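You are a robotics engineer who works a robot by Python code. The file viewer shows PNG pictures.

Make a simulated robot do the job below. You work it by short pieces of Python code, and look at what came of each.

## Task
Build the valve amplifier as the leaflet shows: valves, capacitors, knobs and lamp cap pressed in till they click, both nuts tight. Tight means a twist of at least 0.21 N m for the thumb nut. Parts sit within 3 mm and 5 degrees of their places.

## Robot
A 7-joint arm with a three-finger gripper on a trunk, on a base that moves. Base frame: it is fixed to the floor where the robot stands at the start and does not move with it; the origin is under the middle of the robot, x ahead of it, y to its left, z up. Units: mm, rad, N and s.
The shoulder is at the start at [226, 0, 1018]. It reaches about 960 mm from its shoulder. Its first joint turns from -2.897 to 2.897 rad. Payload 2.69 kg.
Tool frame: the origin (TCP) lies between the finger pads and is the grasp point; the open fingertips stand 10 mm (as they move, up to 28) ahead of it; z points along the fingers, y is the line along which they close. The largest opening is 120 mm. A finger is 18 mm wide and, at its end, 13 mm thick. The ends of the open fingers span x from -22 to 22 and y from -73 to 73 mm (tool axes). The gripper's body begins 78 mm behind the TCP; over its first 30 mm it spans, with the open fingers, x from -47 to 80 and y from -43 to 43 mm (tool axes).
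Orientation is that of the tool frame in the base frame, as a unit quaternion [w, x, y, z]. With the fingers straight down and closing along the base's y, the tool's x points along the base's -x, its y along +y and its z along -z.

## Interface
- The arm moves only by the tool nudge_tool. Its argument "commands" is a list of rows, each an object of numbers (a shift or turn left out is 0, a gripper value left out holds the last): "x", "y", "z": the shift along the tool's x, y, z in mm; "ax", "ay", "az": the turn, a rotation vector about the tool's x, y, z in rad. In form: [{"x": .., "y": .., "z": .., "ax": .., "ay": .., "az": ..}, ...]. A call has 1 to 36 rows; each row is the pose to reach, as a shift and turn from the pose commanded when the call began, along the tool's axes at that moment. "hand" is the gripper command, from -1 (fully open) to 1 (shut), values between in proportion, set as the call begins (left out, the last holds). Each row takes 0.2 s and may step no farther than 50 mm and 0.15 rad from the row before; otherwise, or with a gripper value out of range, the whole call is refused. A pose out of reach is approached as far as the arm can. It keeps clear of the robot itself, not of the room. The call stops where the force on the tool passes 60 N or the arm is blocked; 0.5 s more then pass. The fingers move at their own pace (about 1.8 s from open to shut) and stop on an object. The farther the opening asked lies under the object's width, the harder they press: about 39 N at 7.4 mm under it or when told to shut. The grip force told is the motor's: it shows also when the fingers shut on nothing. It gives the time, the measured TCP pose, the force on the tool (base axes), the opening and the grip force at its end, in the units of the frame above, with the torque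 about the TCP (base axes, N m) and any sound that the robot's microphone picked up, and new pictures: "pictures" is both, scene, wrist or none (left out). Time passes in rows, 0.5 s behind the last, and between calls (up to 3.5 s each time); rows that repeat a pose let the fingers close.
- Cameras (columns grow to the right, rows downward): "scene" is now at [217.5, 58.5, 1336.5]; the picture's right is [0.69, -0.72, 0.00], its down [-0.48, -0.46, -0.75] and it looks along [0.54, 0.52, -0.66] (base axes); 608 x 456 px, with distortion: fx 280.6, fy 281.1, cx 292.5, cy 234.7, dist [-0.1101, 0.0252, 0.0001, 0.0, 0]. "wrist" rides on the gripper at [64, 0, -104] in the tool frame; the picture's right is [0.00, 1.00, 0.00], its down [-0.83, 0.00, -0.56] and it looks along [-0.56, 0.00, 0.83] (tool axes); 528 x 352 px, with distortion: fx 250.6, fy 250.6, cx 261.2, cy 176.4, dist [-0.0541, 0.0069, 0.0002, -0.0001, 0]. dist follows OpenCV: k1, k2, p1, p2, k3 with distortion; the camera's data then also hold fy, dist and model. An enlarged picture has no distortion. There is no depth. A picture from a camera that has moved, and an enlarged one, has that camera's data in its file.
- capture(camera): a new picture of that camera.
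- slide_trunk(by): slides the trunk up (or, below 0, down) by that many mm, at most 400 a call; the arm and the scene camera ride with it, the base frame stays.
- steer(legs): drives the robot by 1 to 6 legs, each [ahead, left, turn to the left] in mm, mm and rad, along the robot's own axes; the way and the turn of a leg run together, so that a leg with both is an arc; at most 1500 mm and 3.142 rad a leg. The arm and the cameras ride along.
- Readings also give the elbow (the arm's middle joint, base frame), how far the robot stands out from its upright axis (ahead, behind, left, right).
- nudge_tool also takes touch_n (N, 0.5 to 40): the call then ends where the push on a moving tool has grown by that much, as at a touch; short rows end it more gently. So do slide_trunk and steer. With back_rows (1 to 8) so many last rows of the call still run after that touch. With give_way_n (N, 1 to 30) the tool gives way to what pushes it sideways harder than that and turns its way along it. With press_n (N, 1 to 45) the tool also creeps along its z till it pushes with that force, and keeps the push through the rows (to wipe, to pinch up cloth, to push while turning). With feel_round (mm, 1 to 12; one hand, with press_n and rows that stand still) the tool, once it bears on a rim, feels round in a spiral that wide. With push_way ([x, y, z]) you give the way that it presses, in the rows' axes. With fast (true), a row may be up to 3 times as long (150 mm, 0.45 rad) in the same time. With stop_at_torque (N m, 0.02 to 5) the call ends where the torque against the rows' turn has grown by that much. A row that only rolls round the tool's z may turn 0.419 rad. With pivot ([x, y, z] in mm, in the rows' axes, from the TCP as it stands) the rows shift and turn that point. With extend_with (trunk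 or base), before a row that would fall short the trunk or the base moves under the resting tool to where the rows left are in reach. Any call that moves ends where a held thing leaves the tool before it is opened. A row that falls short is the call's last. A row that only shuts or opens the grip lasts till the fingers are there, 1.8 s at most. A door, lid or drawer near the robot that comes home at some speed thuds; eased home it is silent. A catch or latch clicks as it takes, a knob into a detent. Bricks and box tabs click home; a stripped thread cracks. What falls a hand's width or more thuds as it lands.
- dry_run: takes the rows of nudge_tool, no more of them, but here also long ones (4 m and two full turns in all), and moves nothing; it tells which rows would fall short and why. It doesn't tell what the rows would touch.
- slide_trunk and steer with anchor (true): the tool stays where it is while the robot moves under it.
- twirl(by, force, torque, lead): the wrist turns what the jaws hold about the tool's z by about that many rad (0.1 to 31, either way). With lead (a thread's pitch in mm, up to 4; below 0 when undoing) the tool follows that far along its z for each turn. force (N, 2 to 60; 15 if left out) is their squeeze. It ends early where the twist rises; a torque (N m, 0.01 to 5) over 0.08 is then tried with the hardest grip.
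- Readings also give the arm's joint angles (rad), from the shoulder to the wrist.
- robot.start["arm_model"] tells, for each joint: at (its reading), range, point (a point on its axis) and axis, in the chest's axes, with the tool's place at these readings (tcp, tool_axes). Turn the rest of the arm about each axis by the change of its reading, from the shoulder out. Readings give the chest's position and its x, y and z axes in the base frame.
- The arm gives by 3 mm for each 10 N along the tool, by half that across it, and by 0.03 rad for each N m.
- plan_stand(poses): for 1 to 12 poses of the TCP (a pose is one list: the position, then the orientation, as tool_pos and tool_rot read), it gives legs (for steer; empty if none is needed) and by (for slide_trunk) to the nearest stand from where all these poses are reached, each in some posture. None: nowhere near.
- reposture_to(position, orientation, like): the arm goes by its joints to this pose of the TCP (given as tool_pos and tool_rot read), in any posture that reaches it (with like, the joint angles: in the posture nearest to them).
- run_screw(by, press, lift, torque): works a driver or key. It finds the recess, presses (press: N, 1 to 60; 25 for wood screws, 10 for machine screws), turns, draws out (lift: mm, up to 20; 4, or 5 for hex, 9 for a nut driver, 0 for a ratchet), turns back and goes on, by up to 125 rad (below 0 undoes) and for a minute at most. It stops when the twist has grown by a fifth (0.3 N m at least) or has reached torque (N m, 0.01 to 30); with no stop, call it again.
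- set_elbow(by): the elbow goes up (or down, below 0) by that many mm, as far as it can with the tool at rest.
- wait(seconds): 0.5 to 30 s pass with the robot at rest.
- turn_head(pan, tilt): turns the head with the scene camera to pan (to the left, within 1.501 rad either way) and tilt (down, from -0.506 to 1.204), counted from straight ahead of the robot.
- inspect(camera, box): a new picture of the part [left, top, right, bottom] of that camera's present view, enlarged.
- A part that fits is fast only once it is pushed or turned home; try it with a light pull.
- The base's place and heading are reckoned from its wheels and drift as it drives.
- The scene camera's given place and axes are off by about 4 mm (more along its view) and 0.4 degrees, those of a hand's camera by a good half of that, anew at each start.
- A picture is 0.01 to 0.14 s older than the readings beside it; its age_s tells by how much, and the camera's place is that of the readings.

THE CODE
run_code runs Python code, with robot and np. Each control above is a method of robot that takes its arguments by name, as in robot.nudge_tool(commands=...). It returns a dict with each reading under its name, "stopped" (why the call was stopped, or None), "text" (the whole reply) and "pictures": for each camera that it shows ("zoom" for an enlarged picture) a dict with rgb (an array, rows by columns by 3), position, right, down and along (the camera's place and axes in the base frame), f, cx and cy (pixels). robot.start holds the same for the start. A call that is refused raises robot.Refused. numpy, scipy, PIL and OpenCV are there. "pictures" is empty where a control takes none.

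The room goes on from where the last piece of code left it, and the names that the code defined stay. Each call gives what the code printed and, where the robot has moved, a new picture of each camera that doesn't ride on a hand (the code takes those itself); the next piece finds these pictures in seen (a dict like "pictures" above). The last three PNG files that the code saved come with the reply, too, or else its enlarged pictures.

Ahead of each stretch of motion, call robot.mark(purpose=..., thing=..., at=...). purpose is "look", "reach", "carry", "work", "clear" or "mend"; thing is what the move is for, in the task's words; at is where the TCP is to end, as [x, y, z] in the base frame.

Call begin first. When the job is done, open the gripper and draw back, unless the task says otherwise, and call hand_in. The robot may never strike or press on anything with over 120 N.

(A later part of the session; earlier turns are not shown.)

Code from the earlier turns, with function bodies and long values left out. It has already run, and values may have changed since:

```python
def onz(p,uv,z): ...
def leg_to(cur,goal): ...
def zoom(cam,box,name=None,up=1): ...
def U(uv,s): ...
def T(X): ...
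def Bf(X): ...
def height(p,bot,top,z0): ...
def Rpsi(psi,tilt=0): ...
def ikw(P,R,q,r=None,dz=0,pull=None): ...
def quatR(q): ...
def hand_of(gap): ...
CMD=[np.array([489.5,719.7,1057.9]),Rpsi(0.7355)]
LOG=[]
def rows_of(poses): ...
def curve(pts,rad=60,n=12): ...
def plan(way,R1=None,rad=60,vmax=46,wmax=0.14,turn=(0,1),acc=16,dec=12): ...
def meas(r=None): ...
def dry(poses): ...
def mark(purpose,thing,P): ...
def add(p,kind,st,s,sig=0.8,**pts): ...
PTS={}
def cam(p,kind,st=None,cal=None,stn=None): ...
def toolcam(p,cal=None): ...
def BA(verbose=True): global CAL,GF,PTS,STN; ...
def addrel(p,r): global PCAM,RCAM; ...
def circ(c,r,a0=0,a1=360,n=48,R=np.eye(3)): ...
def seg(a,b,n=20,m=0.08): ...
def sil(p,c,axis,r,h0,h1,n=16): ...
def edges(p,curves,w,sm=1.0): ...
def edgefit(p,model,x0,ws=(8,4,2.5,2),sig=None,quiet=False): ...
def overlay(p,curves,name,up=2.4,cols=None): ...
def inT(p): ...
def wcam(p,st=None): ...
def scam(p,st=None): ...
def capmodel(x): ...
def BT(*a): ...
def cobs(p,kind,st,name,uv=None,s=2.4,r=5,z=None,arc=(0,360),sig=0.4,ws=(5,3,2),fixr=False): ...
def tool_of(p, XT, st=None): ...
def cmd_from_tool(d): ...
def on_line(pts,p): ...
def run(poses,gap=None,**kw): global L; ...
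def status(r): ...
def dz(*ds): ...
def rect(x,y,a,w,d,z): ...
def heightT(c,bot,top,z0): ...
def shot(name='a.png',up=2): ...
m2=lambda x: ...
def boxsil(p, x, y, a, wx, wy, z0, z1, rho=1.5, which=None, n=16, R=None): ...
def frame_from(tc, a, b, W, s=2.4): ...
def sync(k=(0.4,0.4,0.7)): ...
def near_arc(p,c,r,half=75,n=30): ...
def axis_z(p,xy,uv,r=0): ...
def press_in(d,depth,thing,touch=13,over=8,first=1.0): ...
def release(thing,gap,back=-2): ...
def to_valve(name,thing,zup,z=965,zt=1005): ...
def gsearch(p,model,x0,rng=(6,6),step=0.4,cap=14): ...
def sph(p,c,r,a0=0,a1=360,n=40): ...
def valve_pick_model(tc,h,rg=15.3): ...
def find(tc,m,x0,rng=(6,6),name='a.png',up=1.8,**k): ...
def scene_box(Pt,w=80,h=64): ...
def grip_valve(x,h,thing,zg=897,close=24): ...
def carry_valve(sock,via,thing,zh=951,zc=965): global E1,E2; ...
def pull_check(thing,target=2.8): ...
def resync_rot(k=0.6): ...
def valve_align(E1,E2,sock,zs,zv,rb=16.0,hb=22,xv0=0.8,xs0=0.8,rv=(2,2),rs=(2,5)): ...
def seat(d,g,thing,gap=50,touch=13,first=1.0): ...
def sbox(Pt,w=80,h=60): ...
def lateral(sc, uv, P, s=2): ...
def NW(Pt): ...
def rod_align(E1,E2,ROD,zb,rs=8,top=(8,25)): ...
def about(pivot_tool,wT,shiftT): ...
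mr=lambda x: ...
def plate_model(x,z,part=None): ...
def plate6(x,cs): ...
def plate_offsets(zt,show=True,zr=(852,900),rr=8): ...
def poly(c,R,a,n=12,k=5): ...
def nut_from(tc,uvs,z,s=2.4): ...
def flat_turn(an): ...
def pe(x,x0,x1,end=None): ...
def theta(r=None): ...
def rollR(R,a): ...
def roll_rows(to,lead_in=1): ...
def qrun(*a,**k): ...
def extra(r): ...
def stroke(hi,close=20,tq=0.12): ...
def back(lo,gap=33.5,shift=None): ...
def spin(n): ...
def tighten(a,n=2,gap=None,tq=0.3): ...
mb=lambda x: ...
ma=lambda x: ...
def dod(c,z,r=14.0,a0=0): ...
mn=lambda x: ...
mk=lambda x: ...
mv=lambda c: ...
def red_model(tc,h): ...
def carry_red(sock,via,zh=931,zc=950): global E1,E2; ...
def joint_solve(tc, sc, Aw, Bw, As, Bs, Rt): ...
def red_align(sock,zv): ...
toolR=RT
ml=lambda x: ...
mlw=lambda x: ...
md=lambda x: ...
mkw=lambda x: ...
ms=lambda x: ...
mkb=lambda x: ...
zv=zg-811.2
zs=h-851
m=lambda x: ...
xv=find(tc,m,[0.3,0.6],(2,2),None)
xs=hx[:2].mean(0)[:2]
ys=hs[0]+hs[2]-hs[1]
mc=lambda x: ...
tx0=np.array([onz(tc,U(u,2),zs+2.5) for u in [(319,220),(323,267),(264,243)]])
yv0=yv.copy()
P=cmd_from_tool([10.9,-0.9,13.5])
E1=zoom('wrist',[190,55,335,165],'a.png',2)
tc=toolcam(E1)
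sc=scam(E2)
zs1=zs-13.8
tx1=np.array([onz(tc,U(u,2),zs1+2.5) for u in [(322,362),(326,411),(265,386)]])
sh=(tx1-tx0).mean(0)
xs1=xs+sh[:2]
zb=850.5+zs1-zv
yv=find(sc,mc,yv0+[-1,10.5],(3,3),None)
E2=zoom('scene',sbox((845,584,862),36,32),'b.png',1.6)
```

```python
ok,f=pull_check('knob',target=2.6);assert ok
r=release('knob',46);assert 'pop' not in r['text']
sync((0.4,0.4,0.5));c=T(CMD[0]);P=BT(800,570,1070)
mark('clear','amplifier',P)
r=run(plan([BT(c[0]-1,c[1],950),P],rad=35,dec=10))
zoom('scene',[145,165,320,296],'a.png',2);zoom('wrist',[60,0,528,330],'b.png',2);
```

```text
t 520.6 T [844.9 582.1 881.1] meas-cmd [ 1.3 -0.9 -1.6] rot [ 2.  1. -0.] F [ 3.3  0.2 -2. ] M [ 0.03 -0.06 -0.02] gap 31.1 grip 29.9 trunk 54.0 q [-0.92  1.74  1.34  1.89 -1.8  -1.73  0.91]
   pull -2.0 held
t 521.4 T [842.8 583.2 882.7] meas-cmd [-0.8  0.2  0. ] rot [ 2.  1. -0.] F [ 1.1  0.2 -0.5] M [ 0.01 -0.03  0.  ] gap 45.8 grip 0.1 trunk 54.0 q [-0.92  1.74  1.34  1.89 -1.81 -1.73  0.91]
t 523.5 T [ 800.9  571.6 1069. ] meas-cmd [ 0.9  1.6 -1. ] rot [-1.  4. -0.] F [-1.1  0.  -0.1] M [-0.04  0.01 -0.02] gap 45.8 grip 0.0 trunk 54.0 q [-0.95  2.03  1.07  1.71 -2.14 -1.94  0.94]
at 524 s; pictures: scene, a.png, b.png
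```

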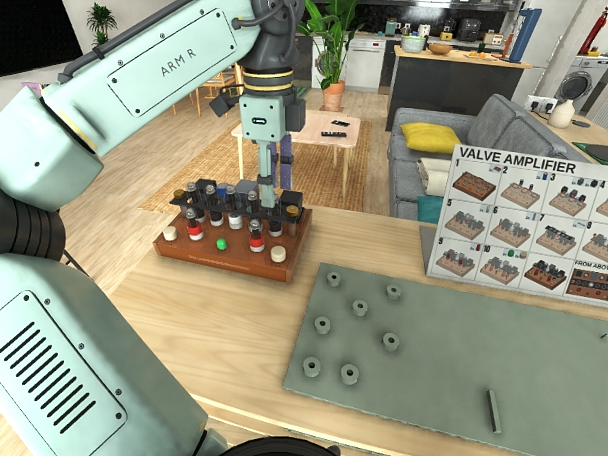

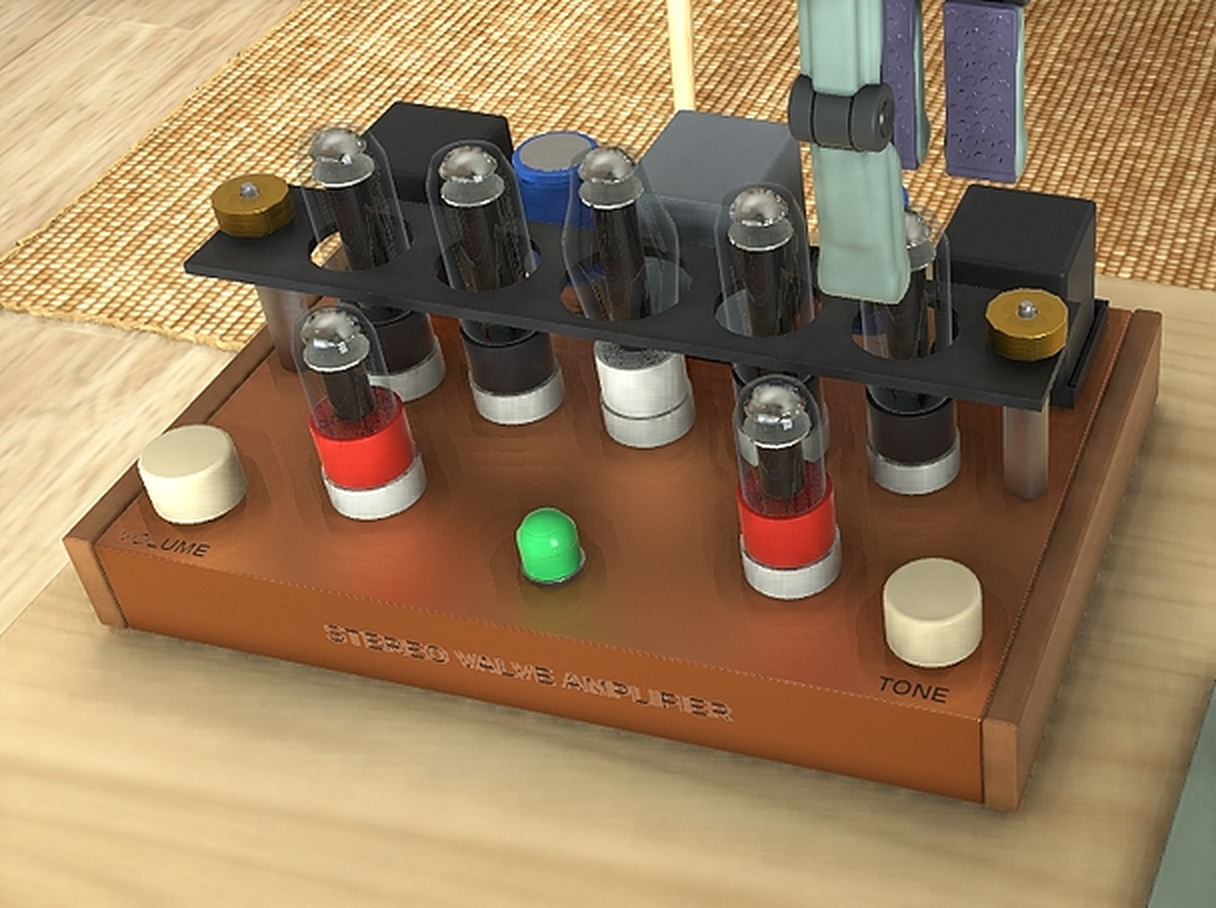

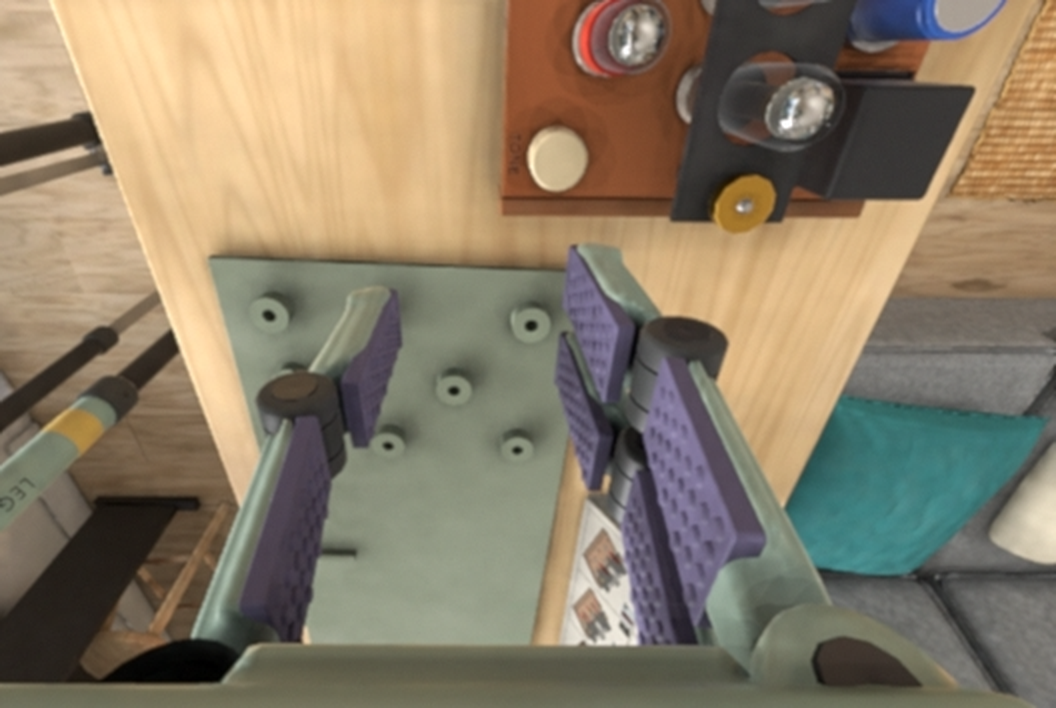

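```python
Za=zoom('scene',[150,178,235,256],'a.png',2);Zb=zoom('scene',[228,190,313,270],'b.png',2)
for Zx,items in [(Za,[('VOL',(843.5,859.1),16,851),('FL',T(PTS['FL'])[:2],16,860.3),('L2',T(PTS['L2'])[:2],16,860.3),('lamp',(843.7,721.4),10,850.5)]),(Zb,[('TONE',(844.2,583.8),16,851),('FR',T(PTS['FR'])[:2],16,860.3),('R1',T(PTS['R1'])[:2],16,860.3)])]:
    sc=scam(Zx)
    for n,c,rr,z0 in items:
        print(n,edgefit(sc,lambda x:[near_arc(sc,np.array([c[0],c[1],x[0]]),rr,60)],[z0],ws=(4,3,2),sig=[9],quiet=True))
for l in LOG:
    s=[x for x in l['text'].split('\n') if 'heard' in x]
    if s: print(l['time_s'],T(l['tool_pos']).round(),s)
```

```text
VOL [850.89]
FL [859.02]
L2 [859.07]
lamp [849.45]
TONE [850.84]
FR [858.77]
R1 [858.93]
21.4 [1004.  656.  900.] ['heard: snap']
38.4 [1005.  785.  901.] ['heard: snap']
99.2 [929. 616. 934.] ['heard: snap']
112.3 [929. 667. 935.] ['heard: snap']
114.2 [929. 667. 935.] ['heard: pop']
129.2 [929. 775. 935.] ['heard: snap']
137.0 [929. 666. 931.] ['heard: snap']
150.8 [929. 822. 934.] ['heard: snap']
165.9 [928. 721. 937.] ['heard: snap']
460.8 [869. 801. 914.] ['heard: snap']
474.7 [867. 642. 912.] ['heard: snap']
487.3 [845. 722. 882.] ['heard: snap']
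502.1 [845. 859. 884.] ['heard: snap']
520.0 [845. 582. 881.] ['heard: snap']
at 524 s; pictures: a.png, b.png
```

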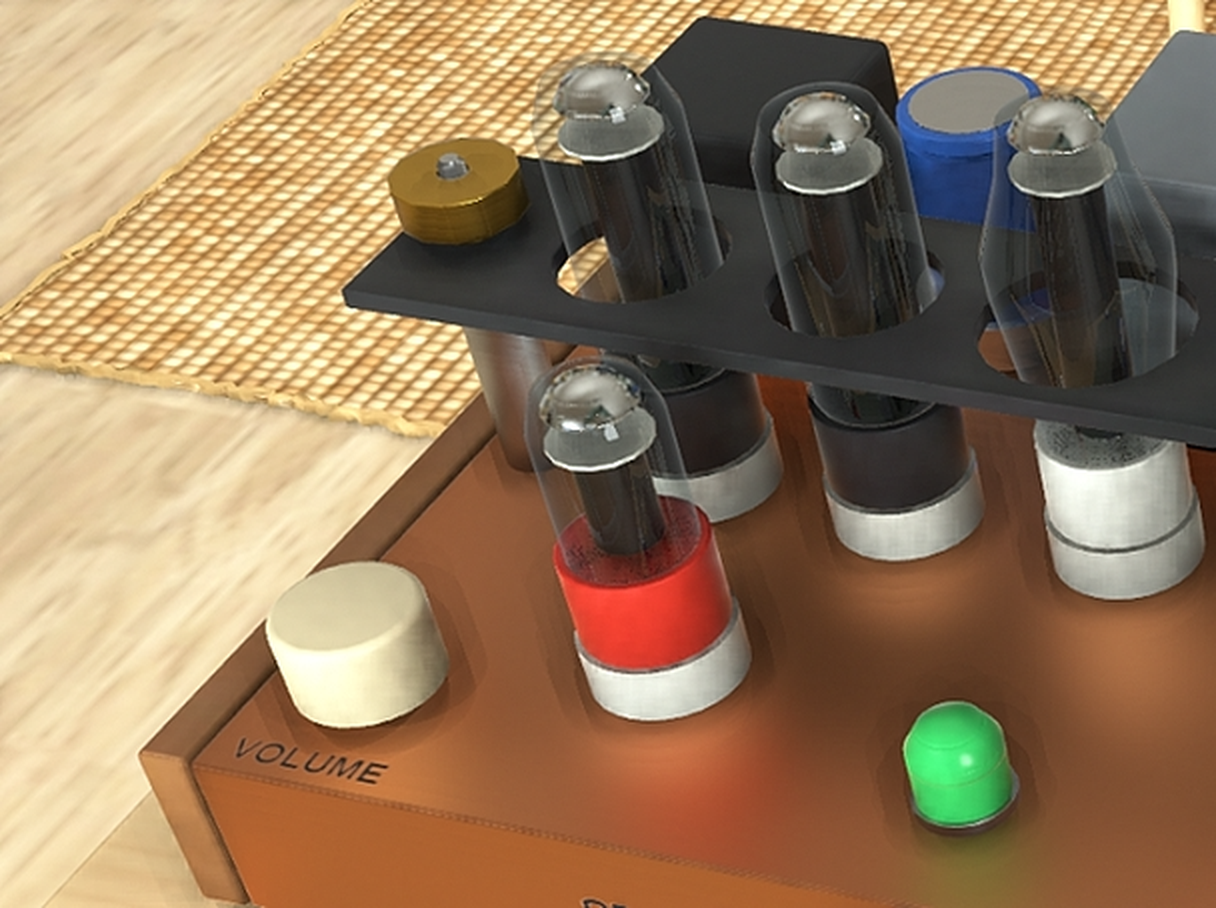

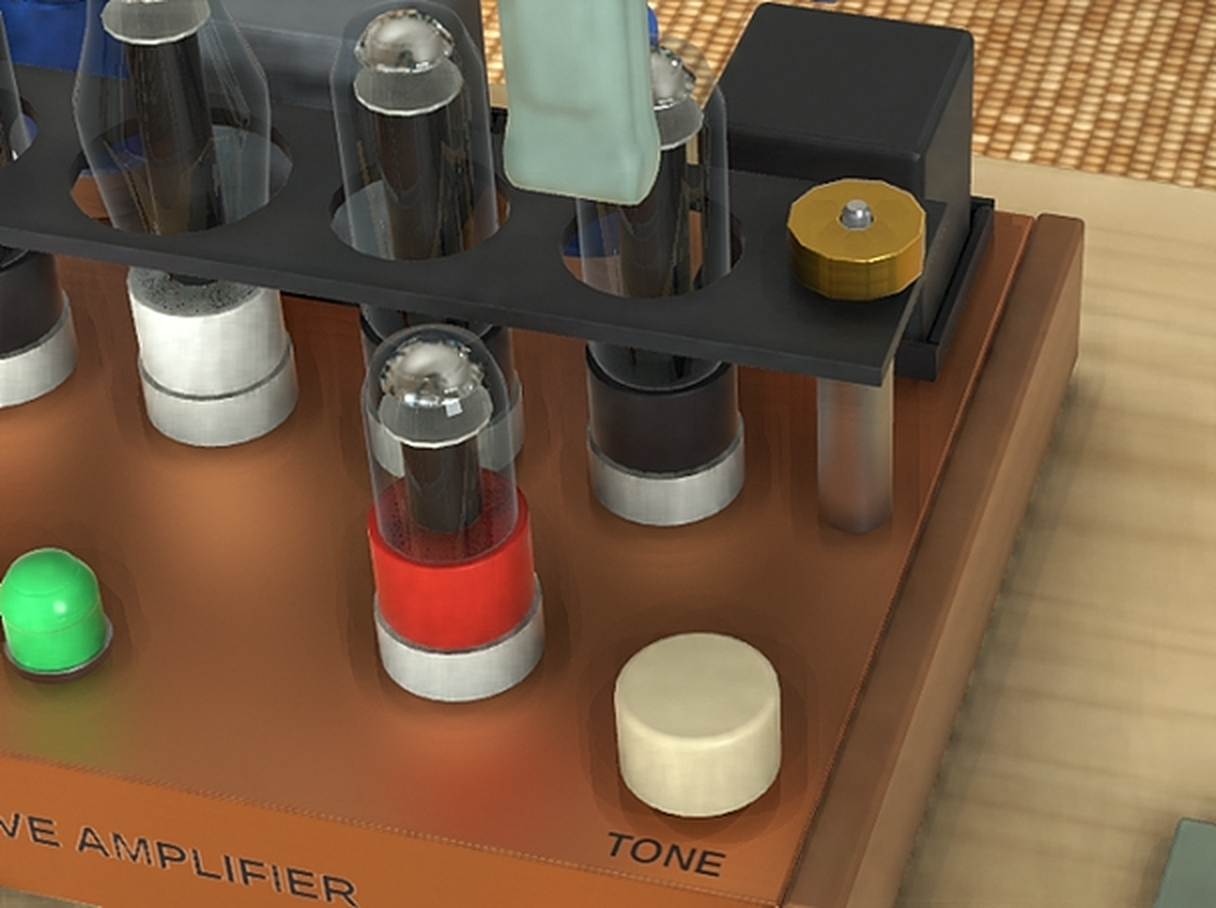

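Request:
hand_in()

```text
Handed in.
```

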